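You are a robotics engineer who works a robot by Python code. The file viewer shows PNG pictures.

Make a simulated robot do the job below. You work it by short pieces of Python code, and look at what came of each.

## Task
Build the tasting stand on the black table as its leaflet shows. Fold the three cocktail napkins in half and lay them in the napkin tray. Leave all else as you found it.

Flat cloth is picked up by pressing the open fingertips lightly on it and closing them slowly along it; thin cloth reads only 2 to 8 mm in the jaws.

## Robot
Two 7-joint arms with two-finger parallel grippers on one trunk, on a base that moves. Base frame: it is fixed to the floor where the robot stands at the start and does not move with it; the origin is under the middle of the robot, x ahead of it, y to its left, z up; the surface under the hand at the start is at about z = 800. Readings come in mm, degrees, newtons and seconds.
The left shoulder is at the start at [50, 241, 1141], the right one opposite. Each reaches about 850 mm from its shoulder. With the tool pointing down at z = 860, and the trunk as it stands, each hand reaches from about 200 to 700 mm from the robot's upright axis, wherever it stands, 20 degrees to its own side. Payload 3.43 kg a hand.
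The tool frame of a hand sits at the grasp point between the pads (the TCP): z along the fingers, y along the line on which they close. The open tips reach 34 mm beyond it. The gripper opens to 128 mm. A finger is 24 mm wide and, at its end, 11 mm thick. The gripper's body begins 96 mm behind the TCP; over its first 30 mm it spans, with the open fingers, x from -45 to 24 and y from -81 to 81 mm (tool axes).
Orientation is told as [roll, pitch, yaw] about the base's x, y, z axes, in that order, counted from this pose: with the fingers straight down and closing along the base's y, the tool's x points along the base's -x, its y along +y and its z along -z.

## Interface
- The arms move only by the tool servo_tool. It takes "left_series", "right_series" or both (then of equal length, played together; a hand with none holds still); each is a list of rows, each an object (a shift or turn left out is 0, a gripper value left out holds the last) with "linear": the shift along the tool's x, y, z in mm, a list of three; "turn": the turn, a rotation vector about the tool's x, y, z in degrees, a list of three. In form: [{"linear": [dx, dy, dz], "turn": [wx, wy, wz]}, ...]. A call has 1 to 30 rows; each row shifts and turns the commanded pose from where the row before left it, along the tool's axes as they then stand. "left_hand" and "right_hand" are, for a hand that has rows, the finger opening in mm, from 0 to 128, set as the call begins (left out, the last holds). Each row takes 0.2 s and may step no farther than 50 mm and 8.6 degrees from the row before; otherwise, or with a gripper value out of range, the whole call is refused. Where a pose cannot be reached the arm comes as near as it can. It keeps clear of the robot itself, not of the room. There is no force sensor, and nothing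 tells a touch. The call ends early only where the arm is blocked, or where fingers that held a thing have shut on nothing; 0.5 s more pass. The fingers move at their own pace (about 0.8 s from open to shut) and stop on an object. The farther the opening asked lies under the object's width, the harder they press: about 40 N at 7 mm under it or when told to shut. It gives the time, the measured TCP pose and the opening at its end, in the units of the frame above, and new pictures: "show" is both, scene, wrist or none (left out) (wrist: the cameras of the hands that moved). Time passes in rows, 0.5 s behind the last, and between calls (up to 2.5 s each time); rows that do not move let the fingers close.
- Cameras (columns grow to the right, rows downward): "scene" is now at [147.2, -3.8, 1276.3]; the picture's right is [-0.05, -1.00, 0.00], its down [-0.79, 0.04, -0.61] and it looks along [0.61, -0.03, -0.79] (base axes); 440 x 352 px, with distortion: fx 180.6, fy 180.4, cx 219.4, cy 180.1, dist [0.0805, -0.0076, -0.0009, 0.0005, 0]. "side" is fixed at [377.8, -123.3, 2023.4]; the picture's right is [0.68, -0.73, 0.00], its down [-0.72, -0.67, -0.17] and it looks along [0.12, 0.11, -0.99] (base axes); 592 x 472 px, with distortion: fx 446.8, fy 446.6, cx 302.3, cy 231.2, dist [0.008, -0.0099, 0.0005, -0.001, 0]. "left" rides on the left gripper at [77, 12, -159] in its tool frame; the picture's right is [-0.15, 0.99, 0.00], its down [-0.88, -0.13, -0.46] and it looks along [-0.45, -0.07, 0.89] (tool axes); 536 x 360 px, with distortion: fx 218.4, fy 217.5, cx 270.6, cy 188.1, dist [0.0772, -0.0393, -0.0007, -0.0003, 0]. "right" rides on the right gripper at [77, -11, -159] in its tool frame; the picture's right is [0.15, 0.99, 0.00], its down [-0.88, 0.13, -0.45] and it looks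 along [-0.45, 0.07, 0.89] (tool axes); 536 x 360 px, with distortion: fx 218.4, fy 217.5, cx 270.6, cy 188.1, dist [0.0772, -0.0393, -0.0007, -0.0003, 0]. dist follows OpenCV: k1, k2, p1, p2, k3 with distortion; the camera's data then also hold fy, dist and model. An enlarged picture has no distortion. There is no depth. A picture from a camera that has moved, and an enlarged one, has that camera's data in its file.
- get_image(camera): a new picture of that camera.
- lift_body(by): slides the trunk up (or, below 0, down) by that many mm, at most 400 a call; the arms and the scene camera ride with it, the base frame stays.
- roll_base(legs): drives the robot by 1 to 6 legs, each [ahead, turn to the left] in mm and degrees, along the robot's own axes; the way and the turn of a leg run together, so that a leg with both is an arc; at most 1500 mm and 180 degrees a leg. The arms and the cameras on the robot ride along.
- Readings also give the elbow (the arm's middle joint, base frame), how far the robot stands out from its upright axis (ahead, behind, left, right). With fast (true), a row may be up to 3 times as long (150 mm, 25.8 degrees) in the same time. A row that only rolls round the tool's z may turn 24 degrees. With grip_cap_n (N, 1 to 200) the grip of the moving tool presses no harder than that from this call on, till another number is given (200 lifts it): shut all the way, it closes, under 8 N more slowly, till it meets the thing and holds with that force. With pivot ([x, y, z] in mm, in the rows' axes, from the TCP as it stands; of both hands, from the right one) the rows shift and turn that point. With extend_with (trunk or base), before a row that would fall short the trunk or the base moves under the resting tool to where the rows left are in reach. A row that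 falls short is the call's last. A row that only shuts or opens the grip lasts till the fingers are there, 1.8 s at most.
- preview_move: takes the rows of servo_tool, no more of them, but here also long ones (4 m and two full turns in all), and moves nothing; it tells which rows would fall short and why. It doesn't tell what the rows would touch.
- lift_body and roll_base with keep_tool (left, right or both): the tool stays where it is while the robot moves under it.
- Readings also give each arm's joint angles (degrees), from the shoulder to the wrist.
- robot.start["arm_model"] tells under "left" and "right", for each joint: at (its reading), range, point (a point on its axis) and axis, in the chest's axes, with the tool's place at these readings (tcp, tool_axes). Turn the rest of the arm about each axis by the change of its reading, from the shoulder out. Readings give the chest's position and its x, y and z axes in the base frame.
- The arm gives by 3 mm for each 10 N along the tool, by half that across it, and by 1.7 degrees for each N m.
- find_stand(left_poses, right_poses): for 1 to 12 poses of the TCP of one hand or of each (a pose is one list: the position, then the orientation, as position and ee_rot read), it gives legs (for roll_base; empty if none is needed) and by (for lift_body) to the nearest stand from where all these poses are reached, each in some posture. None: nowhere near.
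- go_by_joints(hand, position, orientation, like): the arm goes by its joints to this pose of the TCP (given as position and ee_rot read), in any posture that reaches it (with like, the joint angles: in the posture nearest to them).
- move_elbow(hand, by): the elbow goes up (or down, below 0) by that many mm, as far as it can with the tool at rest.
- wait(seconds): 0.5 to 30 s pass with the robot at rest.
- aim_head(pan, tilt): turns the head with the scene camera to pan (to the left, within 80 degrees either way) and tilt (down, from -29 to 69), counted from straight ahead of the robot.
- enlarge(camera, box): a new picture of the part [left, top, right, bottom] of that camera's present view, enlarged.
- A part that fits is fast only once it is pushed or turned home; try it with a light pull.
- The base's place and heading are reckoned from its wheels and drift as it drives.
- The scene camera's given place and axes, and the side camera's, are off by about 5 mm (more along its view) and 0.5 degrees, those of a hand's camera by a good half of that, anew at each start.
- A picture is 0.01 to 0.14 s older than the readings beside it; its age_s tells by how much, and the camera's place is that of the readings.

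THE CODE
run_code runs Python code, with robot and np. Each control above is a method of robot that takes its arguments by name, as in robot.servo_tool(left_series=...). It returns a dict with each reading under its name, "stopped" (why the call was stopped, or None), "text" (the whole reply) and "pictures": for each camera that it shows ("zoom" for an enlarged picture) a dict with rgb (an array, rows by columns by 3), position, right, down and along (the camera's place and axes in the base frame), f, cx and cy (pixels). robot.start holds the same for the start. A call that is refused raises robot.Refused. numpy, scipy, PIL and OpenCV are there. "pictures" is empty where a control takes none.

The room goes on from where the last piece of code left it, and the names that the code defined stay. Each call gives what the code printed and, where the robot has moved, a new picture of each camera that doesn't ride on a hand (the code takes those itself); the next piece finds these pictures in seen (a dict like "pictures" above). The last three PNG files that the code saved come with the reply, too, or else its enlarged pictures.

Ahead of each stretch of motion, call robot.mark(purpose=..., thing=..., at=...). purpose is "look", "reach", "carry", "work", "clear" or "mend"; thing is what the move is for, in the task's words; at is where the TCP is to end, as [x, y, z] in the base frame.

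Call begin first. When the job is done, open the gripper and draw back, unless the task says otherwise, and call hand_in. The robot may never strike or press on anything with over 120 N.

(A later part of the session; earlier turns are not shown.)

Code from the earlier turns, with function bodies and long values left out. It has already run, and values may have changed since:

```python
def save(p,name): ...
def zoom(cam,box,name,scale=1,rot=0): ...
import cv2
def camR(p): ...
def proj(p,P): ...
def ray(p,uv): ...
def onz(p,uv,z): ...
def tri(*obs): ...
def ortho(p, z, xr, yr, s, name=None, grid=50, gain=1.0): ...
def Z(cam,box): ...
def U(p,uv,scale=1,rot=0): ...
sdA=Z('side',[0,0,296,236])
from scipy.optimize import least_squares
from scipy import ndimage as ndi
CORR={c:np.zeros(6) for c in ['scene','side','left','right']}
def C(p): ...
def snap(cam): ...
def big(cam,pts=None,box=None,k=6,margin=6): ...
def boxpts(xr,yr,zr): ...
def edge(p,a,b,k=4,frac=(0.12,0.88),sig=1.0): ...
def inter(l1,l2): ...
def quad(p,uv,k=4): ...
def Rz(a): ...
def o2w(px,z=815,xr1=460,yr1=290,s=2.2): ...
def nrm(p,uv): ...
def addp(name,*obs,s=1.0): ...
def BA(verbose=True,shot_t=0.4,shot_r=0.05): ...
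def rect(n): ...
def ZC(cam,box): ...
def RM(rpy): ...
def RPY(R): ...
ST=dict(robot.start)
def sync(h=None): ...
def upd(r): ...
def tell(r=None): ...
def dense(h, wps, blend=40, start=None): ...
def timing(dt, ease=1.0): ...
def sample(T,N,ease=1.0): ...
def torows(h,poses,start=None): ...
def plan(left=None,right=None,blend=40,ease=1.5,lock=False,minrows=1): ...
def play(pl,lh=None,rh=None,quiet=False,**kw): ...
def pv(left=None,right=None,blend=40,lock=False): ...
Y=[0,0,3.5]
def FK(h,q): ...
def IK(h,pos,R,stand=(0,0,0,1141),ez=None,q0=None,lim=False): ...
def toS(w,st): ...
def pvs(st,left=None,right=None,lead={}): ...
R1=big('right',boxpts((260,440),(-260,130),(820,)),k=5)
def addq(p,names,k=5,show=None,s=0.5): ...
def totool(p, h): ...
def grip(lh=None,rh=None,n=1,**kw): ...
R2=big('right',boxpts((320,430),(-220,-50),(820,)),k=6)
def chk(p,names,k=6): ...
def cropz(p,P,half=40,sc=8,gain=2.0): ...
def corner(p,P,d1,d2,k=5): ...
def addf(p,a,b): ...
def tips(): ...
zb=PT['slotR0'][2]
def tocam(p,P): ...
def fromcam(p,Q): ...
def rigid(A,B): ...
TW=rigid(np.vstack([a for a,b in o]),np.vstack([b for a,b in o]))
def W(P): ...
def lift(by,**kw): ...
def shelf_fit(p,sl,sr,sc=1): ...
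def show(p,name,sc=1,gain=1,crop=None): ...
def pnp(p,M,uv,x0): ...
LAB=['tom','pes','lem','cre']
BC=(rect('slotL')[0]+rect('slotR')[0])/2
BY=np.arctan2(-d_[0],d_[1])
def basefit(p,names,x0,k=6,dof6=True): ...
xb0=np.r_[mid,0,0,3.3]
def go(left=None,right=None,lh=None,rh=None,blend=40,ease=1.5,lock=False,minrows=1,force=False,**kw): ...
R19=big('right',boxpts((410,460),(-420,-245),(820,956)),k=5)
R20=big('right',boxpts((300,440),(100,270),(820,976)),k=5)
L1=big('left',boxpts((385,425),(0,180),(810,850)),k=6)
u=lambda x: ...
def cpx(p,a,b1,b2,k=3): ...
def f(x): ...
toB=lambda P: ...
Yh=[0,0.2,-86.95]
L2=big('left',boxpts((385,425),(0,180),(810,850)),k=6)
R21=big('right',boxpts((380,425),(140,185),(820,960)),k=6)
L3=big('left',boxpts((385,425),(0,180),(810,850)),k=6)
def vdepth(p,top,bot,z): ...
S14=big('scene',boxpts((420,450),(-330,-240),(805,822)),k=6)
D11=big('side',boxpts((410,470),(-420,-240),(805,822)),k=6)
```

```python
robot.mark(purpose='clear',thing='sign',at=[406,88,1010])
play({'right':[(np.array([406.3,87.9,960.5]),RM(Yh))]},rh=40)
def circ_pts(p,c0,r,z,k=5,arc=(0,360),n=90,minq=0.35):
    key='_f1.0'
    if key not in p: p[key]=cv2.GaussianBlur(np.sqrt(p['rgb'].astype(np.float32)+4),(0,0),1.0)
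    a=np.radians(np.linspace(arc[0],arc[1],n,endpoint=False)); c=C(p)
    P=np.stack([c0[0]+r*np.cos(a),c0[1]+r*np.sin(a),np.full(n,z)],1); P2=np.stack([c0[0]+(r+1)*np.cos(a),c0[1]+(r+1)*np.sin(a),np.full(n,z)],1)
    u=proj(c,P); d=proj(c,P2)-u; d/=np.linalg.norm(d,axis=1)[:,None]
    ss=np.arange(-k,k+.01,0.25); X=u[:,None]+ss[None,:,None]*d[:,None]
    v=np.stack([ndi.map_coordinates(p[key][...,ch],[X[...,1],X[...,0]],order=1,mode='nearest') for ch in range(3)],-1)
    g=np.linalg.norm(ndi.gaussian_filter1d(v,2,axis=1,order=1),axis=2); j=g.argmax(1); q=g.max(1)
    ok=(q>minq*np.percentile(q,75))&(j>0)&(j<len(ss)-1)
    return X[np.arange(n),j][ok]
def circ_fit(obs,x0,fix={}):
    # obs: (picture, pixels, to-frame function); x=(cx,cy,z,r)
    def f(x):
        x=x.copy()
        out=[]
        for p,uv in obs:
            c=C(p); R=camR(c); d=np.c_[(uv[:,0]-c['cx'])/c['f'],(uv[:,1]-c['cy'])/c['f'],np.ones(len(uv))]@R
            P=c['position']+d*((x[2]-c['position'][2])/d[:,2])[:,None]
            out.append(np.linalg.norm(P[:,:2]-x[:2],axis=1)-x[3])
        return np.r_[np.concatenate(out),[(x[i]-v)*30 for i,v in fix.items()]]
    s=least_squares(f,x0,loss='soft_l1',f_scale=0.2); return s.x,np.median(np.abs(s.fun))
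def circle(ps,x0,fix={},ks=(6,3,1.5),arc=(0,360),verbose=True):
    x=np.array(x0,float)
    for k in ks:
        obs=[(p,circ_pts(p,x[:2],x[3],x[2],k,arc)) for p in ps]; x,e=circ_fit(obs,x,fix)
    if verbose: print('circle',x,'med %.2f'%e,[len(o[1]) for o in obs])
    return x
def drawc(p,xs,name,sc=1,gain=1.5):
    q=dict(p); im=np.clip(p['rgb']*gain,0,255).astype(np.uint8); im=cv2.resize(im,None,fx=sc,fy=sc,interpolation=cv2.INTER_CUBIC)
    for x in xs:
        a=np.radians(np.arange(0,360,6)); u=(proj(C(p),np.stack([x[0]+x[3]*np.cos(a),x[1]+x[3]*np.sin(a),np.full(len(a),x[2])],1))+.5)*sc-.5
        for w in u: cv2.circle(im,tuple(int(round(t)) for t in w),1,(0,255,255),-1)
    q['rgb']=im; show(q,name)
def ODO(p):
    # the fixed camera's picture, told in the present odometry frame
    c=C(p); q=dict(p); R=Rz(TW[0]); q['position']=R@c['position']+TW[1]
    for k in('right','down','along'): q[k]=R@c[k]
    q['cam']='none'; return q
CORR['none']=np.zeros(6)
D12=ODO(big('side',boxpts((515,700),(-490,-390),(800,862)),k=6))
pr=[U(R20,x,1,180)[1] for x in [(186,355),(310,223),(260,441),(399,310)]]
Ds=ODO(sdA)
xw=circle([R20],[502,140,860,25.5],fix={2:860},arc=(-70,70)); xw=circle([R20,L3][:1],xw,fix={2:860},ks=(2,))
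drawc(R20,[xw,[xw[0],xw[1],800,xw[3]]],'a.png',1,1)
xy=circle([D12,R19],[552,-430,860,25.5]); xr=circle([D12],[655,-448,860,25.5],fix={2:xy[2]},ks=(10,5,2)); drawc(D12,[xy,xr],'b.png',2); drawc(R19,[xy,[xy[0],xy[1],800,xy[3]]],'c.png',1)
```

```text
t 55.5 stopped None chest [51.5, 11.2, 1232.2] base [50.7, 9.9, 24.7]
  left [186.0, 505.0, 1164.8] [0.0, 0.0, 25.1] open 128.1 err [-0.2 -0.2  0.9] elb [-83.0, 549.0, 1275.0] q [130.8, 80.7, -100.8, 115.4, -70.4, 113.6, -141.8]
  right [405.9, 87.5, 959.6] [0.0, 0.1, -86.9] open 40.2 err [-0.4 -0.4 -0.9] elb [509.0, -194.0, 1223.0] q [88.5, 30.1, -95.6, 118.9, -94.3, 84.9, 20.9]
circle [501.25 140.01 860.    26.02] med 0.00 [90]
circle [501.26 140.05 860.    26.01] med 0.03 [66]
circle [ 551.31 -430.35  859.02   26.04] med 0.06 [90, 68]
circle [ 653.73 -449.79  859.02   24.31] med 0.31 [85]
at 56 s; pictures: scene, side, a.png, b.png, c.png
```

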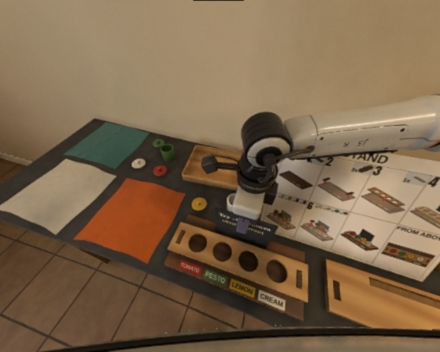

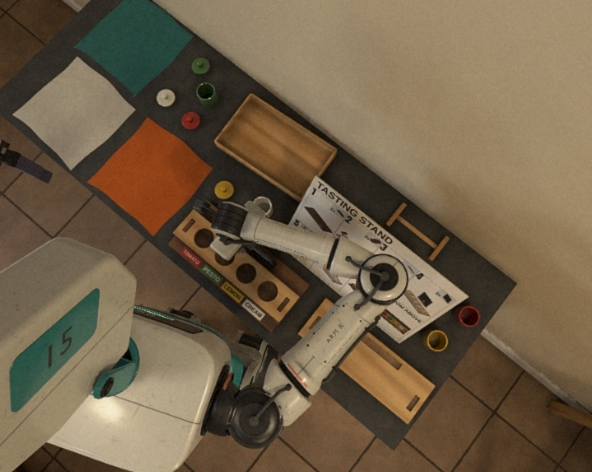

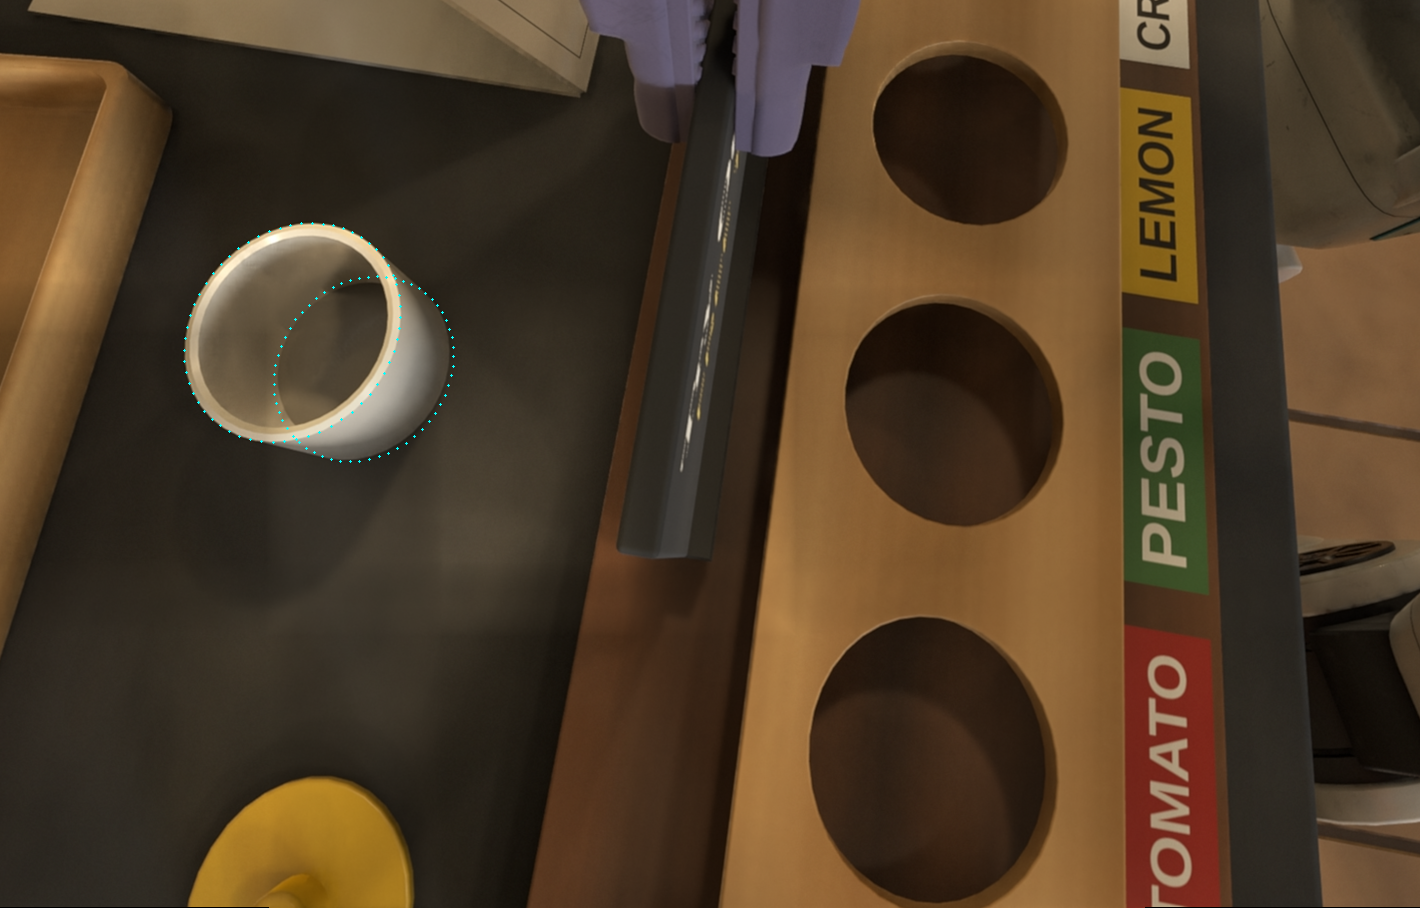

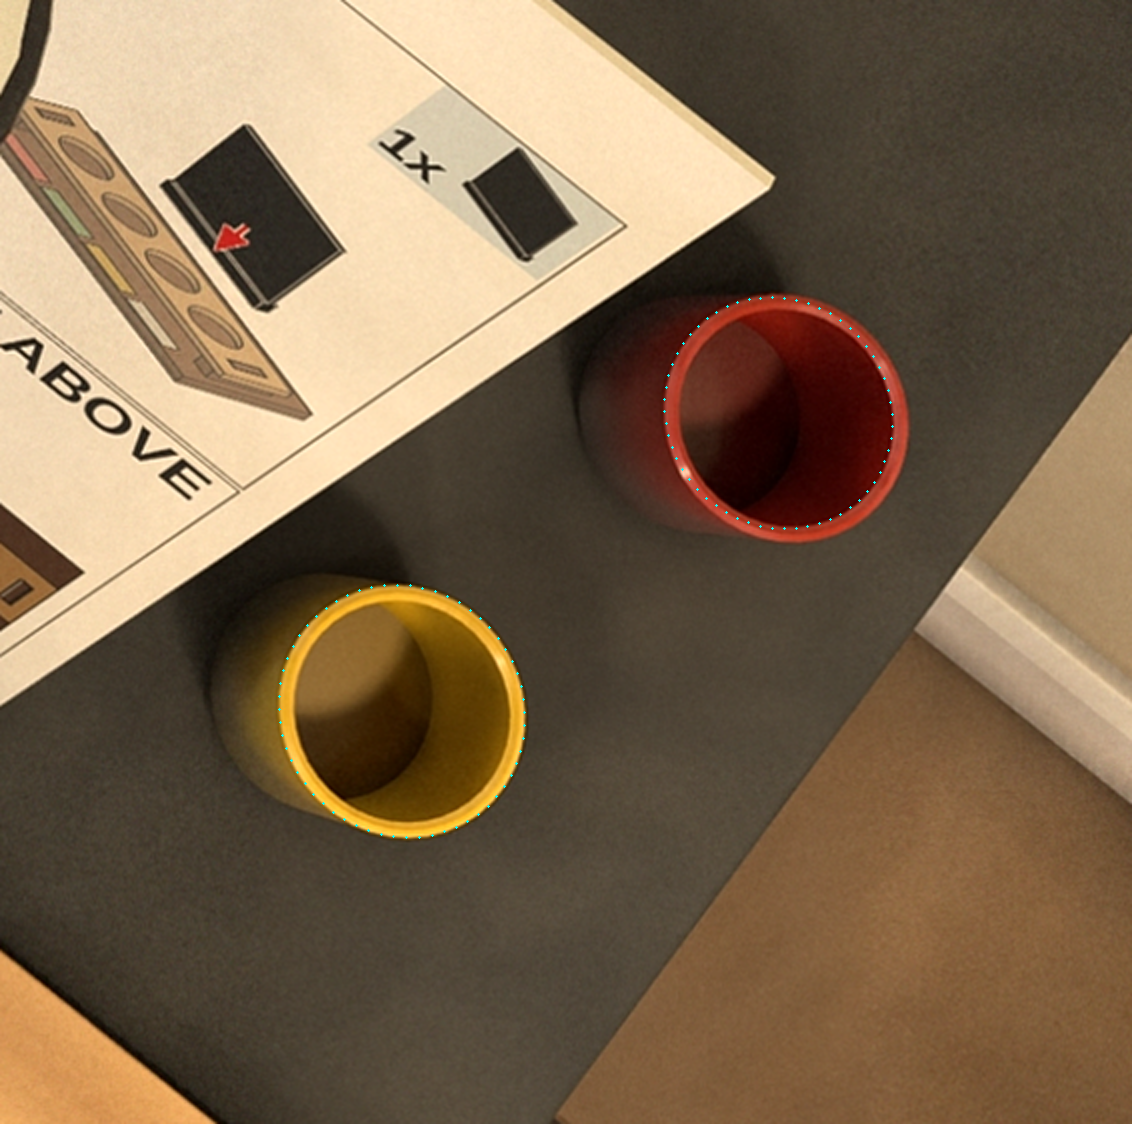

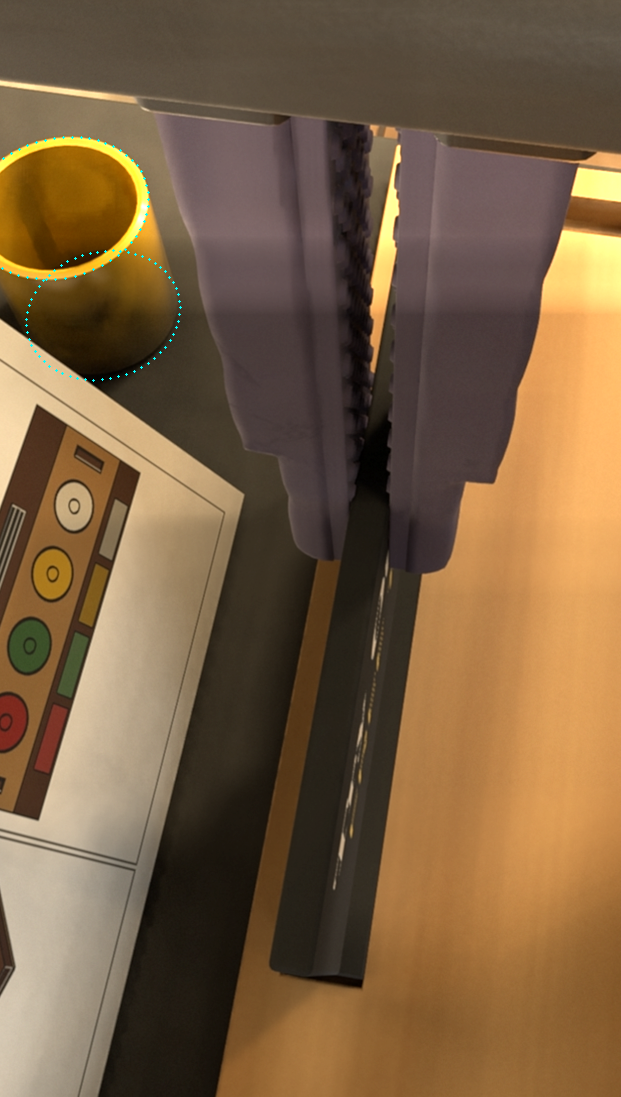

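```python
def boxsurf(lo,hi,st=8):
    g=[np.linspace(a,b,max(2,int((b-a)/st)+1)) for a,b in zip(lo,hi)]
    P=np.array(np.meshgrid(*g,indexing='ij')).reshape(3,-1).T
    m=((P==np.array(lo))|(P==np.array(hi))).any(1); return P[m]
def handpts(h,op,held=None):
    o=op/2; s=1 if h=='left' else -1; P=[]
    for g in(1,-1):
        for z0,z1,t in[(10,34,12),(-30,10,18),(-96,-30,22)]:
            P.append(boxsurf([-12,o,z0],[12,o+t,z1],6)*[1,g,1])
    P+=[boxsurf([-45,-max(68,o+17),-126],[24,max(68,o+17),-96]),boxsurf([-26,-68,-160],[26,68,-126]),boxsurf([-38,-38,-270],[38,38,-160],12),boxsurf([62,11*s-16,-200],[100,11*s+16,-150]),boxsurf([30,-12,-205],[70,18,-170])]
    if held is not None: P.append(held)
    return np.vstack(P)
def cylpts(r,z0,z1):
    a=np.radians(np.arange(0,360,15)); return np.array([(r*np.cos(t),r*np.sin(t),z) for t in a for z in np.linspace(z0,z1,6)])
def obox(c,half,R): return ('b',np.array(c,float),np.array(half,float),R)
lt=(np.array([613.1,53.2,1066.1])+[638.4,-364.2,1066.1])/2; lb=lt.copy(); lb[2]=802; lb[:2]=[474.5,-164.5]
az=(lt-lb)/np.linalg.norm(lt-lb); ay=np.array([-25.3,417.4,0]); ay/=np.linalg.norm(ay); ay-=az*(ay@az); ax=np.cross(ay,az)
RB=Rz(BY)
OBST={'leaflet':obox((lt+lb)/2+ax*1.5,[3,210,np.linalg.norm(lt-lb)/2],np.array([ax,ay,az]).T),'wall':obox([909,-190,1000],[100,3000,1000],RB),
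'holder':obox([396,-336,810],[60,184,10],Rz(.074)),'base':obox(BC+RB@[5,0,-9],[80,185,9],RB),'shelf':obox(BC+[0,0,14],[42,185,14],RB),'sign':obox(BC+RB@[65,0,69],[3,80,69],RB),
'tray':obox([647,238,820],[88,148,20],Rz(np.radians(8.5))),'table':obox([515,225,780],[285,730,21],RB)}
def ocyl(x,y,z0,z1,r): return ('c',np.array([x,y]),z0,z1,r)
OBST.update(ycup=ocyl(553.7,-429.7,800,860,26),rcup=ocyl(657,-450.4,800,860,26),wcup=ocyl(502.6,140.4,800,860,26),gcup=ocyl(634.5,483,800,860,26))
def odist(o,P):
    if o[0]=='b':
        q=np.abs((P-o[1])@o[3])-o[2]; return (np.linalg.norm(np.maximum(q,0),axis=1)+np.minimum(q.max(1),0)).min()
    q=np.stack([np.linalg.norm(P[:,:2]-o[1],axis=1)-o[4],np.maximum(o[2]-P[:,2],P[:,2]-o[3])],1); return (np.linalg.norm(np.maximum(q,0),axis=1)+np.minimum(q.max(1),0)).min()
def clear(h,wps,op,held=None,blend=40,skip=(),start=None):
    us,pos,sl,dt=dense(h,wps,blend,start); H=handpts(h,op,held); res={}
    for i in range(0,len(us),10):
        P=((H@sl(us[i]).as_matrix().T+pos[i])-TW[1])@Rz(TW[0])
        for n,o in OBST.items():
            if n in skip: continue
            d=odist(o,P)
            if d<res.get(n,(1e9,))[0]: res[n]=(round(float(d),1),round(float(us[i]),2))
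    print(h,'clearance',{n:v for n,v in res.items() if v[0]<40})
Yr=[0,0,-22]
path=[([406,88,1012],Yh,35),([452,-130,1010],[0,0,-60]),([470,-400,975],[0,0,-35]),([560,-485,930],Yr),([654.4,-452,912],Yr)]
bl=[20,60,70,50]
clear('right',path+[([654.4,-451.3,871],Yr)],76,blend=bl+[0]); pv(right=path+[([654.4,-451.3,871],Yr)])
CUP=cylpts(26,12,70)
HOLE={n:np.r_[(np.array([340.8,83.4,0])+Rz(np.radians(3.26))@[0,y,0])[:2],847] for n,y in zip(LAB,[110.85,36.95,-36.95,-110.85])}; print(HOLE)
path2=[([654.4,-460,948],Yr,30),([540,-480,948],Yr),([450,-380,945],Yr),([448,-190,945],[0,0,-15]),([392,-60,945],[0,0,-8]),([345,10,945],Y),([334.5,194,945],Y),([334.5,194,925],Y)]
clear('right',path2,52,CUP,blend=[25,50,60,60,40,40,12],skip=['rcup'],start=(np.array([654.4,-451.3,871]),RM(Yr))); pv(right=path+[([654.4,-451.3,871],Yr)]+path2+[([334.5,194,885],Y)])
```

```text
right clearance {'leaflet': (18.1, 4.9), 'sign': (30.4, 1.35), 'table': (36.0, 6.0), 'ycup': (33.7, 4.2), 'rcup': (11.7, 5.45)}
20 rows: every row is in reach
{'tom': array([334.5 , 194.07, 847.  ]), 'pes': array([338.7 , 120.29, 847.  ]), 'lem': array([342.9 ,  46.51, 847.  ]), 'cre': array([347.1 , -27.27, 847.  ])}
right clearance {'leaflet': (22.9, 0.4), 'base': (35.5, 8.0), 'shelf': (7.5, 8.0), 'sign': (14.1, 5.25), 'table': (0.0, 0.0), 'ycup': (16.6, 2.45)}
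41 rows: every row is in reach
at 56 s; pictures: scene, side
```

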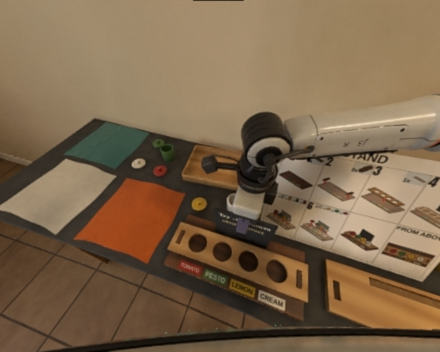

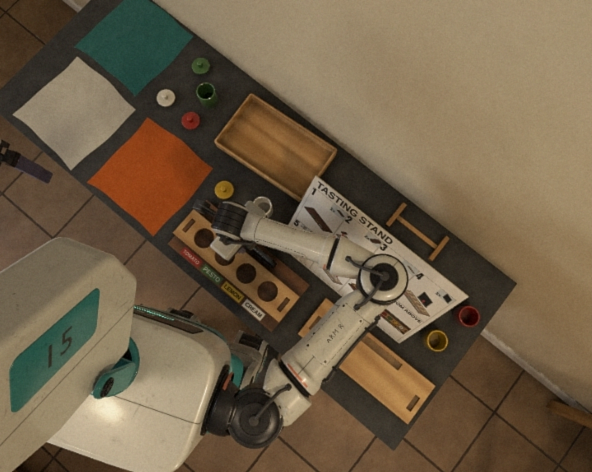

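```python
robot.mark(purpose='reach',thing='red cup of the tasting stand',at=[654.4,-451.3,871])
go(right=path,blend=bl,rh=76)
R22=big('right',boxpts((620,690),(-490,-415),(800,860)),k=5)
xr=circle([R22],[654.4,-451.3,859.5,26],fix={2:859.5,3:26},ks=(10,5,2)); drawc(R22,[xr],'a.png',1)
S15=big('scene',boxpts((255,440),(-110,280),(820,900)),k=6); show(S15,'b.png',1.2,gain=1.6)
```

```text
t 59.8 stopped None chest [51.5, 11.2, 1229.5] base [50.7, 9.9, 24.7]
  left [186.1, 505.0, 1164.6] [0.0, 0.0, 25.1] open 128.1 err [-0.1 -0.2  0.7] elb [-82.0, 549.0, 1271.0] q [129.0, 80.6, -98.4, 115.1, -70.4, 114.2, -141.7]
  right [655.2, -452.8, 913.2] [-0.1, 0.1, -22.0] open 76.2 err [ 0.8 -0.8  1.2] elb [364.0, -449.0, 1223.0] q [87.6, 86.3, -103.7, 65.4, -83.4, 75.4, -154.8]
circle [ 655.23 -451.86  859.5    26.  ] med 0.04 [90]
at 60 s; pictures: scene, side, a.png, b.png
```

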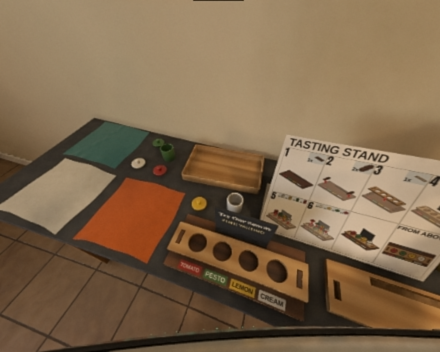

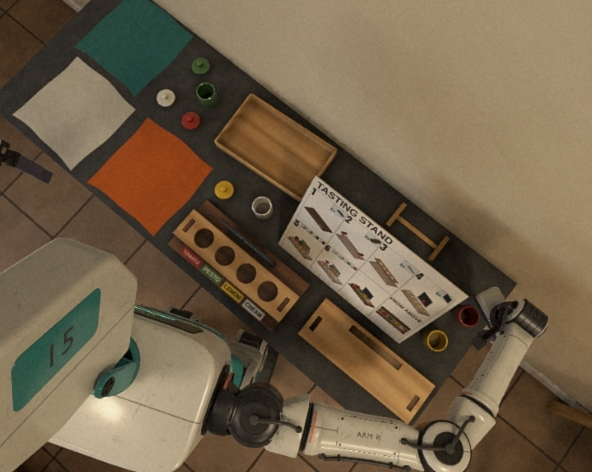

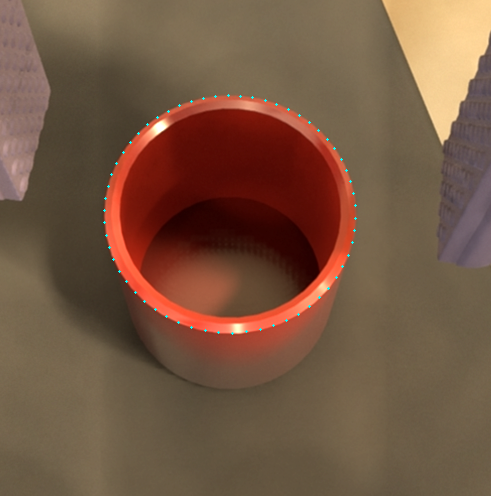

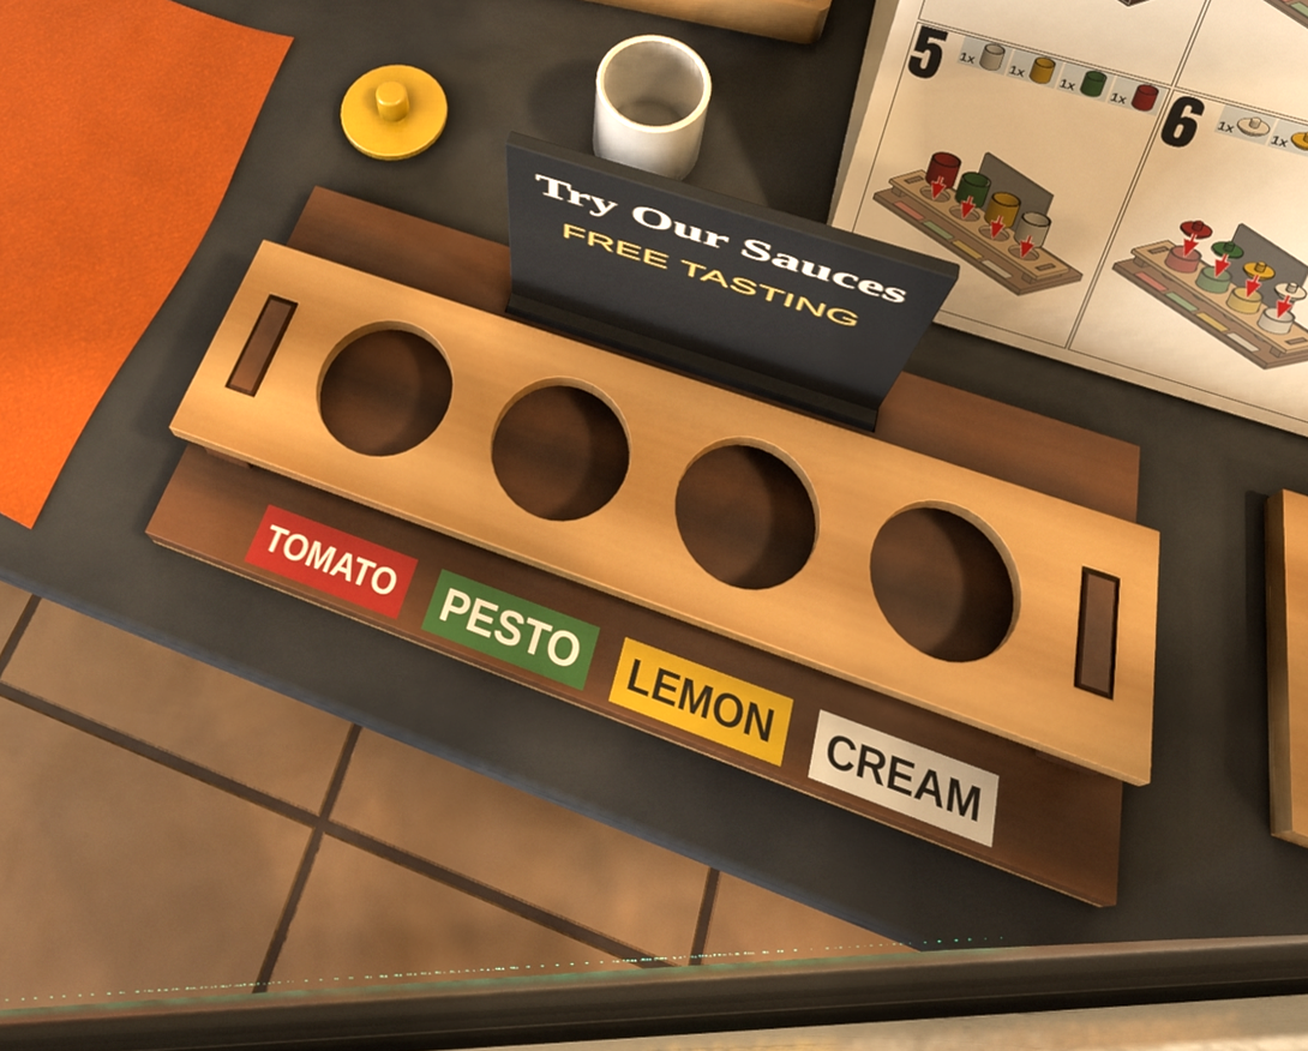

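```python
xs_=basefit(S15,LAB,xb0,dof6=False); Rb=Rz(np.radians(xs_[3])); HB={}
for n in LAB:
    x=circle([S15],[HOLE[n][0]+.7,HOLE[n][1]+.4,847.5,27],fix={2:xs_[2]+28},ks=(3,1.5),verbose=False); HB[n]=(x[:3]-xs_[:3])@Rb; print(n,HB[n],x[3].round(2))
go(right=[([654.5,-450.9,870.5],Yr,22)],quiet=True)
grip(rh=40)
R23=big('right',boxpts((620,690),(-490,-415),(800,860)),k=5)
xr=circle([R23],[655.2,-451.9,859.5,26],fix={2:859.5,3:26},ks=(6,3,2),arc=(100,220)); drawc(R23,[xr],'a.png',1)
G=(np.array(ST['right_position']),RM(ST['right_ee_rot'])); print('cup in tool',G[1].T@(xr[:3]-G[0])); CUPc=tocam(R23,[xr[:3],xr[:3]-[0,0,57]])
```

```text
base 4dof [341.68  83.97 819.75   3.29] rms 0.09
tom [  0.15 111.35  28.  ] 27.02
pes [ 0.19 37.48 28.  ] 26.97
lem [  0.3  -36.41  28.  ] 26.99
cre [   0.47 -110.26   28.  ] 27.03
t 61.6 stopped None chest [51.6, 11.2, 1229.5] base [50.7, 9.9, 24.7]
  left [186.1, 505.0, 1164.6] [0.0, 0.0, 25.1] open 128.1 err [-0.1 -0.2  0.7] elb [-82.0, 549.0, 1271.0] q [129.0, 80.6, -98.4, 115.1, -70.4, 114.2, -141.7]
  right [655.5, -451.4, 871.6] [-0.1, 0.0, -21.9] open 50.7 err [ 1.  -0.5  1.1] elb [375.0, -442.0, 1216.0] q [81.7, 83.6, -106.1, 62.7, -79.3, 68.0, -155.9]
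circle [ 654.87 -451.65  859.5    26.  ] med 0.00 [90]
cup in tool [ 0.49 -0.44 12.1 ]
at 62 s; pictures: scene, side, a.png
```

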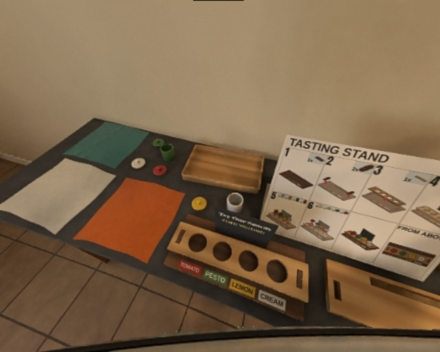

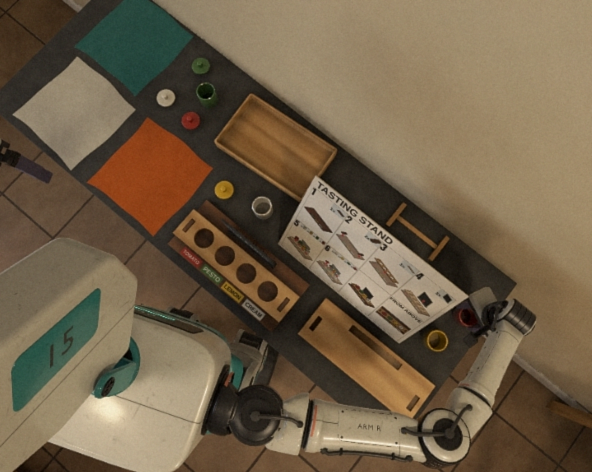

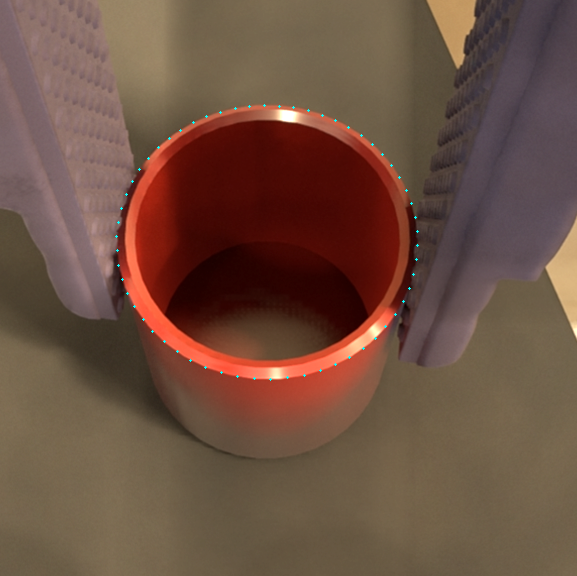

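```python
robot.mark(purpose='carry',thing='red cup of the tasting stand',at=[335,195,889])
path2=[([654.4,-460,948],Yr,30),([540,-480,948],Yr),([450,-380,945],Yr),([448,-190,945],[0,0,-15]),([390,-62,945],[0,0,-8]),([343,8,945],Y),([335,194.9,948],Y),([335,194.9,922],Y,18)]
go(right=path2,blend=[25,50,60,60,40,40,18])
def cupcheck(h,n,CUPc,others,name='a.png',x0=None):
    P=np.array(ST[h+'_position'])
    p=big(h,boxpts((P[0]-80,P[0]+40),(P[1]-120,P[1]+120),(820,P[2]-12)),k=4)
    Cw=fromcam(p,CUPc); xc=circle([p],[Cw[0,0],Cw[0,1],Cw[0,2],26],fix={2:Cw[0,2],3:26},ks=(3,1.5),arc=(120,240),verbose=False)
    x=basefit(p,others,xb0 if x0 is None else x0,dof6=False); H=Rz(np.radians(x[3]))@HB[n]+x[:3]
    bot=Cw[1]+xc[:3]-Cw[0]; print('slip',xc[:3]-Cw[0],'cup bottom',bot,'hole',H,'hole-cup',(H-bot))
    drawc(p,[xc,np.r_[H,27]],name,1,1.3); return H-bot
d=cupcheck('right','tom',CUPc,['tom','pes'])
```

```text
t 66.8 stopped None chest [51.5, 11.4, 1229.2] base [50.7, 9.9, 24.7]
  left [186.1, 505.2, 1164.5] [0.0, 0.0, 25.1] open 128.1 err [-0.1  0.   0.6] elb [-82.0, 549.0, 1272.0] q [130.1, 80.5, -99.5, 115.1, -70.3, 114.1, -141.7]
  right [333.7, 194.6, 920.4] [-0.1, 0.2, 3.4] open 50.7 err [-1.3 -0.3 -1.6] elb [483.0, -62.0, 1204.0] q [86.0, 5.1, -99.6, 103.0, -96.0, 81.2, -59.7]
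base 4dof [340.82  83.38 819.46   3.26] rms 0.17
slip [ 0.08  0.06 -0.  ] cup bottom [333.34 194.65 851.4 ] hole [334.65 194.56 847.46] hole-cup [ 1.3  -0.09 -3.94]
at 67 s; pictures: scene, side, a.png
```

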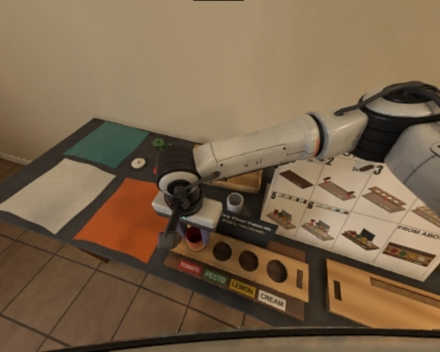

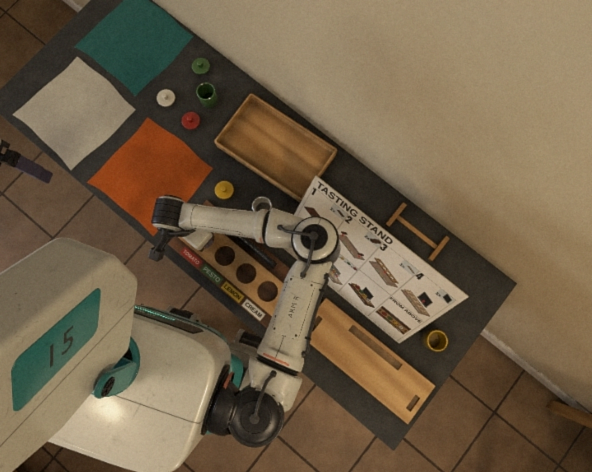

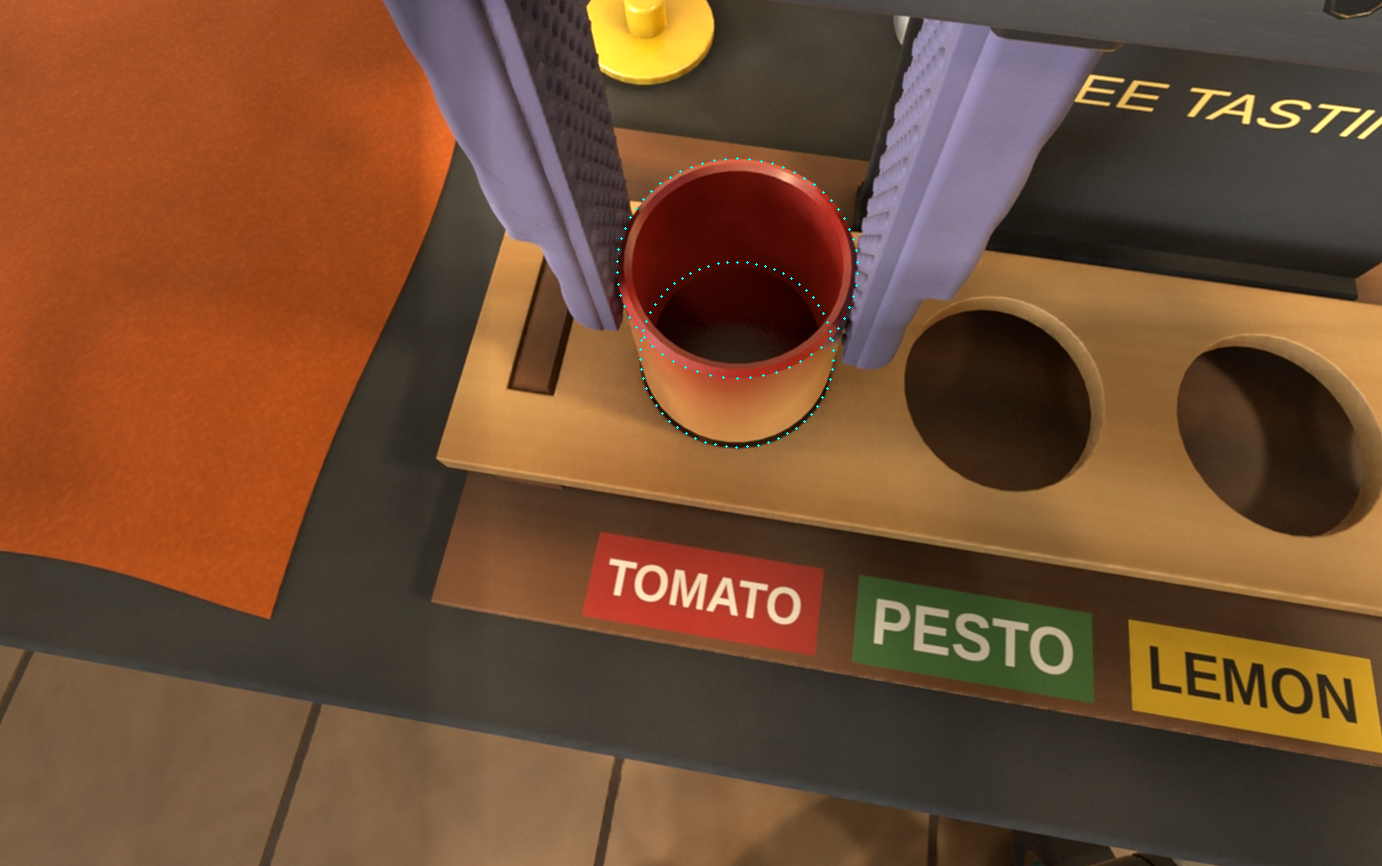

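```python
go(right=[([335.9,194.9,919],Y,4),([335.9,194.9,888],Y,9)],blend=0,ease=1)
R24=big('right',boxpts((255,375),(80,300),(820,880)),k=4); show(R24,'a.png',gain=1.3); basefit(R24,['tom','pes'],xb0,dof6=False);
```

```text
t 68.3 stopped None chest [51.3, 10.7, 1229.4] base [50.7, 9.9, 24.7]
  left [185.9, 504.5, 1165.0] [0.0, 0.0, 25.1] open 128.1 err [-0.3 -0.7  1.1] elb [-82.0, 549.0, 1272.0] q [130.1, 80.5, -99.5, 115.1, -70.3, 114.1, -141.7]
  right [335.4, 193.9, 889.2] [0.0, 0.1, 3.4] open 50.7 err [-0.5 -1.   1.2] elb [480.0, -62.0, 1187.0] q [83.0, 4.8, -102.5, 101.2, -99.4, 78.6, -60.2]
base 4dof [340.64  83.37 819.42   3.23] rms 0.12
at 68 s; pictures: scene, side, a.png
```

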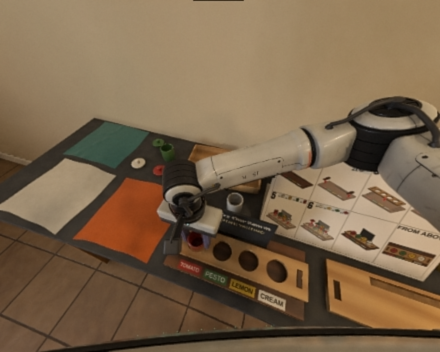

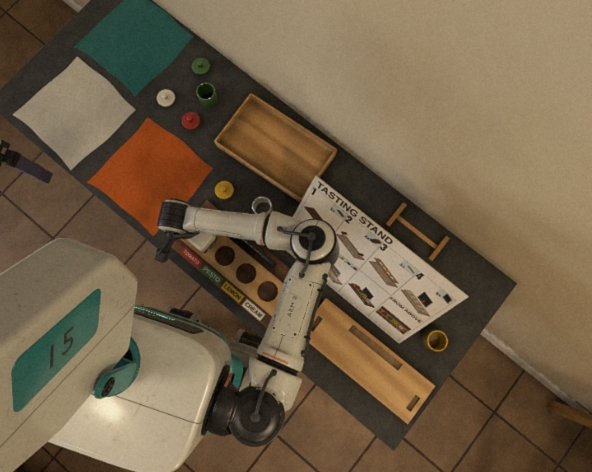

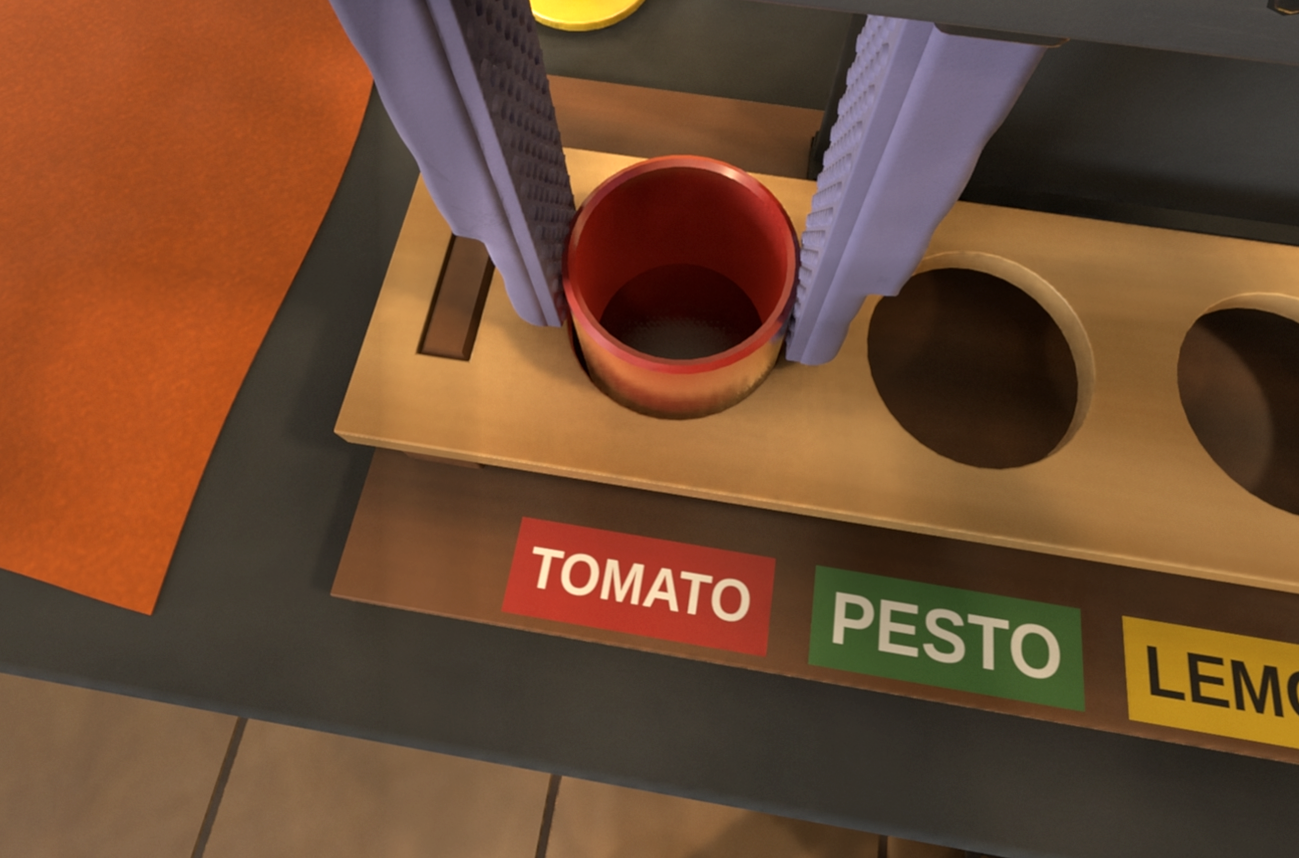

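```python
OBST['rcup']=ocyl(336,194.5,819,877,26)
robot.mark(purpose='clear',thing='red cup',at=[336,195,930])
play({'right':[(np.array([335.9,194.9,889.5]),RM(Y))]},rh=74,quiet=True)
Yy=[0,0,-78]
path=[([335.9,194.9,940],Y,35),([343,8,945],[0,0,-8]),([390,-62,945],[0,0,-15]),([448,-190,945],[0,0,-35]),([460,-400,935],[0,0,-65]),([551,-430,912],Yy)]
bl=[25,40,60,60,60]
clear('right',path+[([551.3,-430.4,871],Yy)],74,blend=bl+[0])
path2=[([548,-435,930],Yy,30),([455,-400,940],[0,0,-65]),([448,-190,940],[0,0,-28]),([390,-62,942],[0,0,-8]),([350,0,945],Y),([343.2,47,945],Y),([343.2,47,922],Y,18)]
bl2=[25,60,60,40,20,15]
clear('right',path2+[([343.2,47,889],Y)],52,CUP,blend=bl2+[0],skip=['ycup','shelf','base'],start=(np.array([551.3,-430.4,871]),RM(Yy))); pv(right=path+[([551.3,-430.4,871],Yy)]+path2+[([343.2,47,889],Y)])
```

```text
right clearance {'leaflet': (8.3, 5.3), 'base': (36.0, 0.0), 'shelf': (8.0, 0.0), 'sign': (5.8, 2.75), 'table': (36.0, 7.0), 'ycup': (10.7, 7.0), 'rcup': (10.6, 0.4)}
right clearance {'leaflet': (21.7, 1.55), 'sign': (16.6, 4.3), 'table': (0.0, 0.0)}
35 rows: every row is in reach
at 69 s; pictures: scene, side
```

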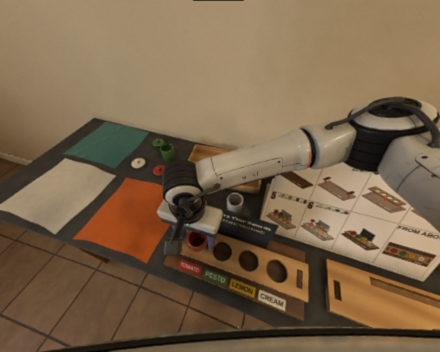

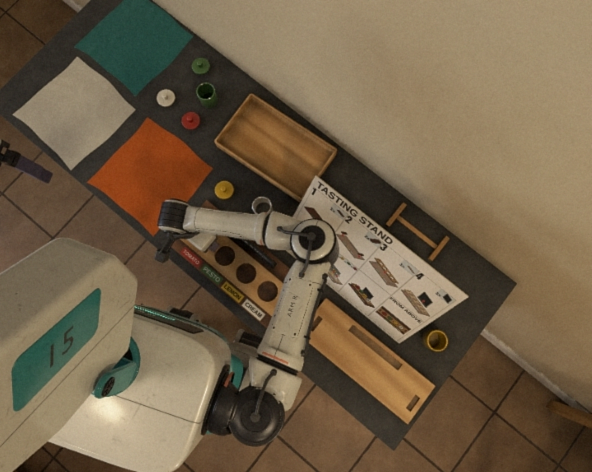

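```python
robot.mark(purpose='reach',thing='yellow cup of the tasting stand',at=[551.3,-430.4,871])
path=[([335.9,194.9,950],Y,35),([350,100,1015],[0,0,-8]),([455,-140,1012],[0,0,-40]),([475,-425,960],[0,0,-75]),([551,-432,912],[0,0,-82])]
bl=[25,40,60,50]; Yy=[0,0,-82]
clear('right',path+[([551.3,-430.4,871],Yy)],74,blend=bl+[0])
go(right=path,blend=bl)
R25=big('right',boxpts((515,590),(-465,-395),(800,860)),k=5)
xy=circle([R25],[551.3,-430.4,859.5,26],fix={2:859.5,3:26},ks=(8,4,2)); drawc(R25,[xy],'a.png',1)
```

```text
right clearance {'leaflet': (28.0, 6.0), 'base': (36.0, 0.0), 'shelf': (8.0, 0.0), 'sign': (21.9, 2.55), 'table': (36.0, 6.0), 'ycup': (10.7, 6.0), 'rcup': (10.6, 0.35)}
t 73.5 stopped None chest [51.5, 11.2, 1229.2] base [50.7, 9.9, 24.7]
  left [186.1, 505.0, 1164.6] [0.0, 0.0, 25.1] open 128.1 err [-0.1 -0.2  0.7] elb [-81.0, 549.0, 1270.0] q [127.2, 80.6, -96.4, 115.1, -70.5, 114.5, -141.5]
  right [551.3, -432.8, 912.9] [-0.3, -0.3, -81.8] open 73.8 err [ 0.3 -0.8  0.9] elb [266.0, -489.0, 1221.0] q [91.9, 106.0, -105.8, 96.0, -92.3, 76.5, -82.8]
circle [ 551.78 -430.1   859.5    26.  ] med 0.05 [89]
at 74 s; pictures: scene, side, a.png
```

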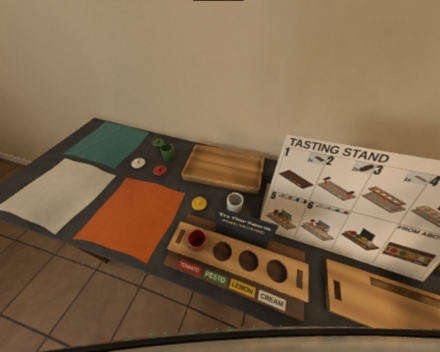

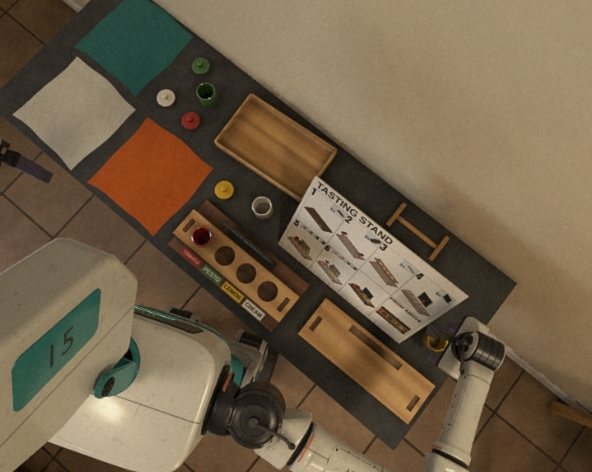

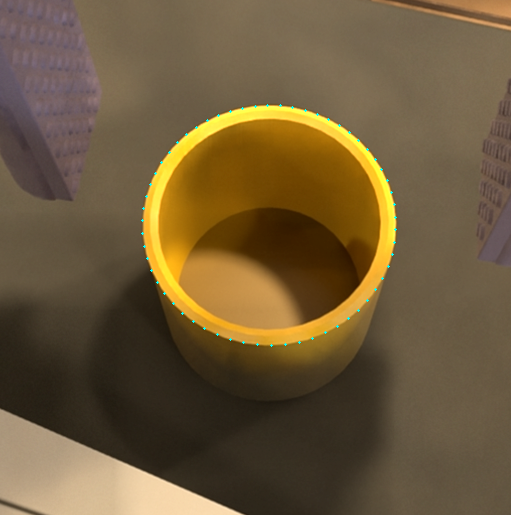

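```python
def cupgrip(h,x):
    p=big(h,boxpts((x[0]-35,x[0]+35),(x[1]-35,x[1]+35),(800,860)),k=5)
    G=(np.array(ST[h+'_position']),RM(ST[h+'_ee_rot'])); a=np.degrees(np.arctan2(G[1][1,0],G[1][0,0]))
    xr=circle([p],[x[0],x[1],859.5,26],fix={2:859.5,3:26},ks=(6,3,2),arc=(a+130,a+230)); xr=circle([p],xr,fix={2:859.5,3:26},ks=(1.5,),verbose=False)
    off=G[1].T@(xr[:3]-G[0]); print('cup in tool',off); return tocam(p,[xr[:3],xr[:3]-[0,0,57.7]]),off,p
go(right=[([551.9,-429.5,870.7],[0.2,0.2,-82],22)],quiet=True)
grip(rh=40)
assert 49<ST['right_opening']<53
CUPc,off,_=cupgrip('right',xy)
Hl=np.array([340.77,83.35,0])+Rz(np.radians(3.26))@HB['lem']; T=Hl-RM(Y)@off; print(Hl,T)
robot.mark(purpose='carry',thing='yellow cup of the tasting stand',at=[T[0],T[1],889])
path2=[([548,-435,930],Yy,30),([455,-400,940],[0,0,-65]),([448,-190,940],[0,0,-28]),([390,-62,942],[0,0,-8]),([350,0,945],Y),([T[0]+.3,T[1]+.3,945],Y),([T[0]+.3,T[1]+.3,923],Y,18)]
go(right=path2,blend=bl2)
d=cupcheck('right','lem',CUPc,['pes','lem','cre'])
```

```text
t 75.5 stopped None chest [51.6, 11.2, 1229.2] base [50.7, 9.9, 24.7]
  left [186.2, 505.0, 1164.6] [0.0, 0.0, 25.1] open 128.1 err [ 0.  -0.2  0.7] elb [-81.0, 549.0, 1270.0] q [127.2, 80.6, -96.4, 115.0, -70.5, 114.5, -141.5]
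  right [552.6, -429.9, 871.5] [0.3, -0.2, -81.8] open 51.0 err [ 0.7 -0.4  0.8] elb [278.0, -486.0, 1219.0] q [92.3, 103.7, -114.0, 94.0, -92.4, 68.1, -82.2]
circle [ 551.43 -429.87  859.5    26.  ] med 0.00 [90]
cup in tool [ 0.2  -1.23 11.99]
[343.14  47.01  28.  ] [343.26  48.25  39.99]
t 79.3 stopped None chest [51.6, 11.3, 1229.6] base [50.7, 9.9, 24.7]
  left [186.1, 505.1, 1164.6] [0.0, 0.0, 25.1] open 128.1 err [-0.1 -0.1  0.7] elb [-83.0, 548.0, 1273.0] q [131.4, 80.5, -101.0, 115.1, -70.2, 113.8, -141.8]
  right [343.2, 47.9, 922.2] [0.0, 0.0, 3.7] open 50.7 err [-0.4 -0.7 -0.8] elb [509.0, -198.0, 1210.0] q [86.8, 30.7, -103.2, 132.2, -102.2, 80.9, -56.0]
base 4dof [340.72  83.06 819.42   3.24] rms 0.16
slip [ 0.09 -0.02 -0.  ] cup bottom [342.88  47.52 852.75] hole [343.07  46.72 847.42] hole-cup [ 0.19 -0.8  -5.33]
at 79 s; pictures: scene, side, a.png
```

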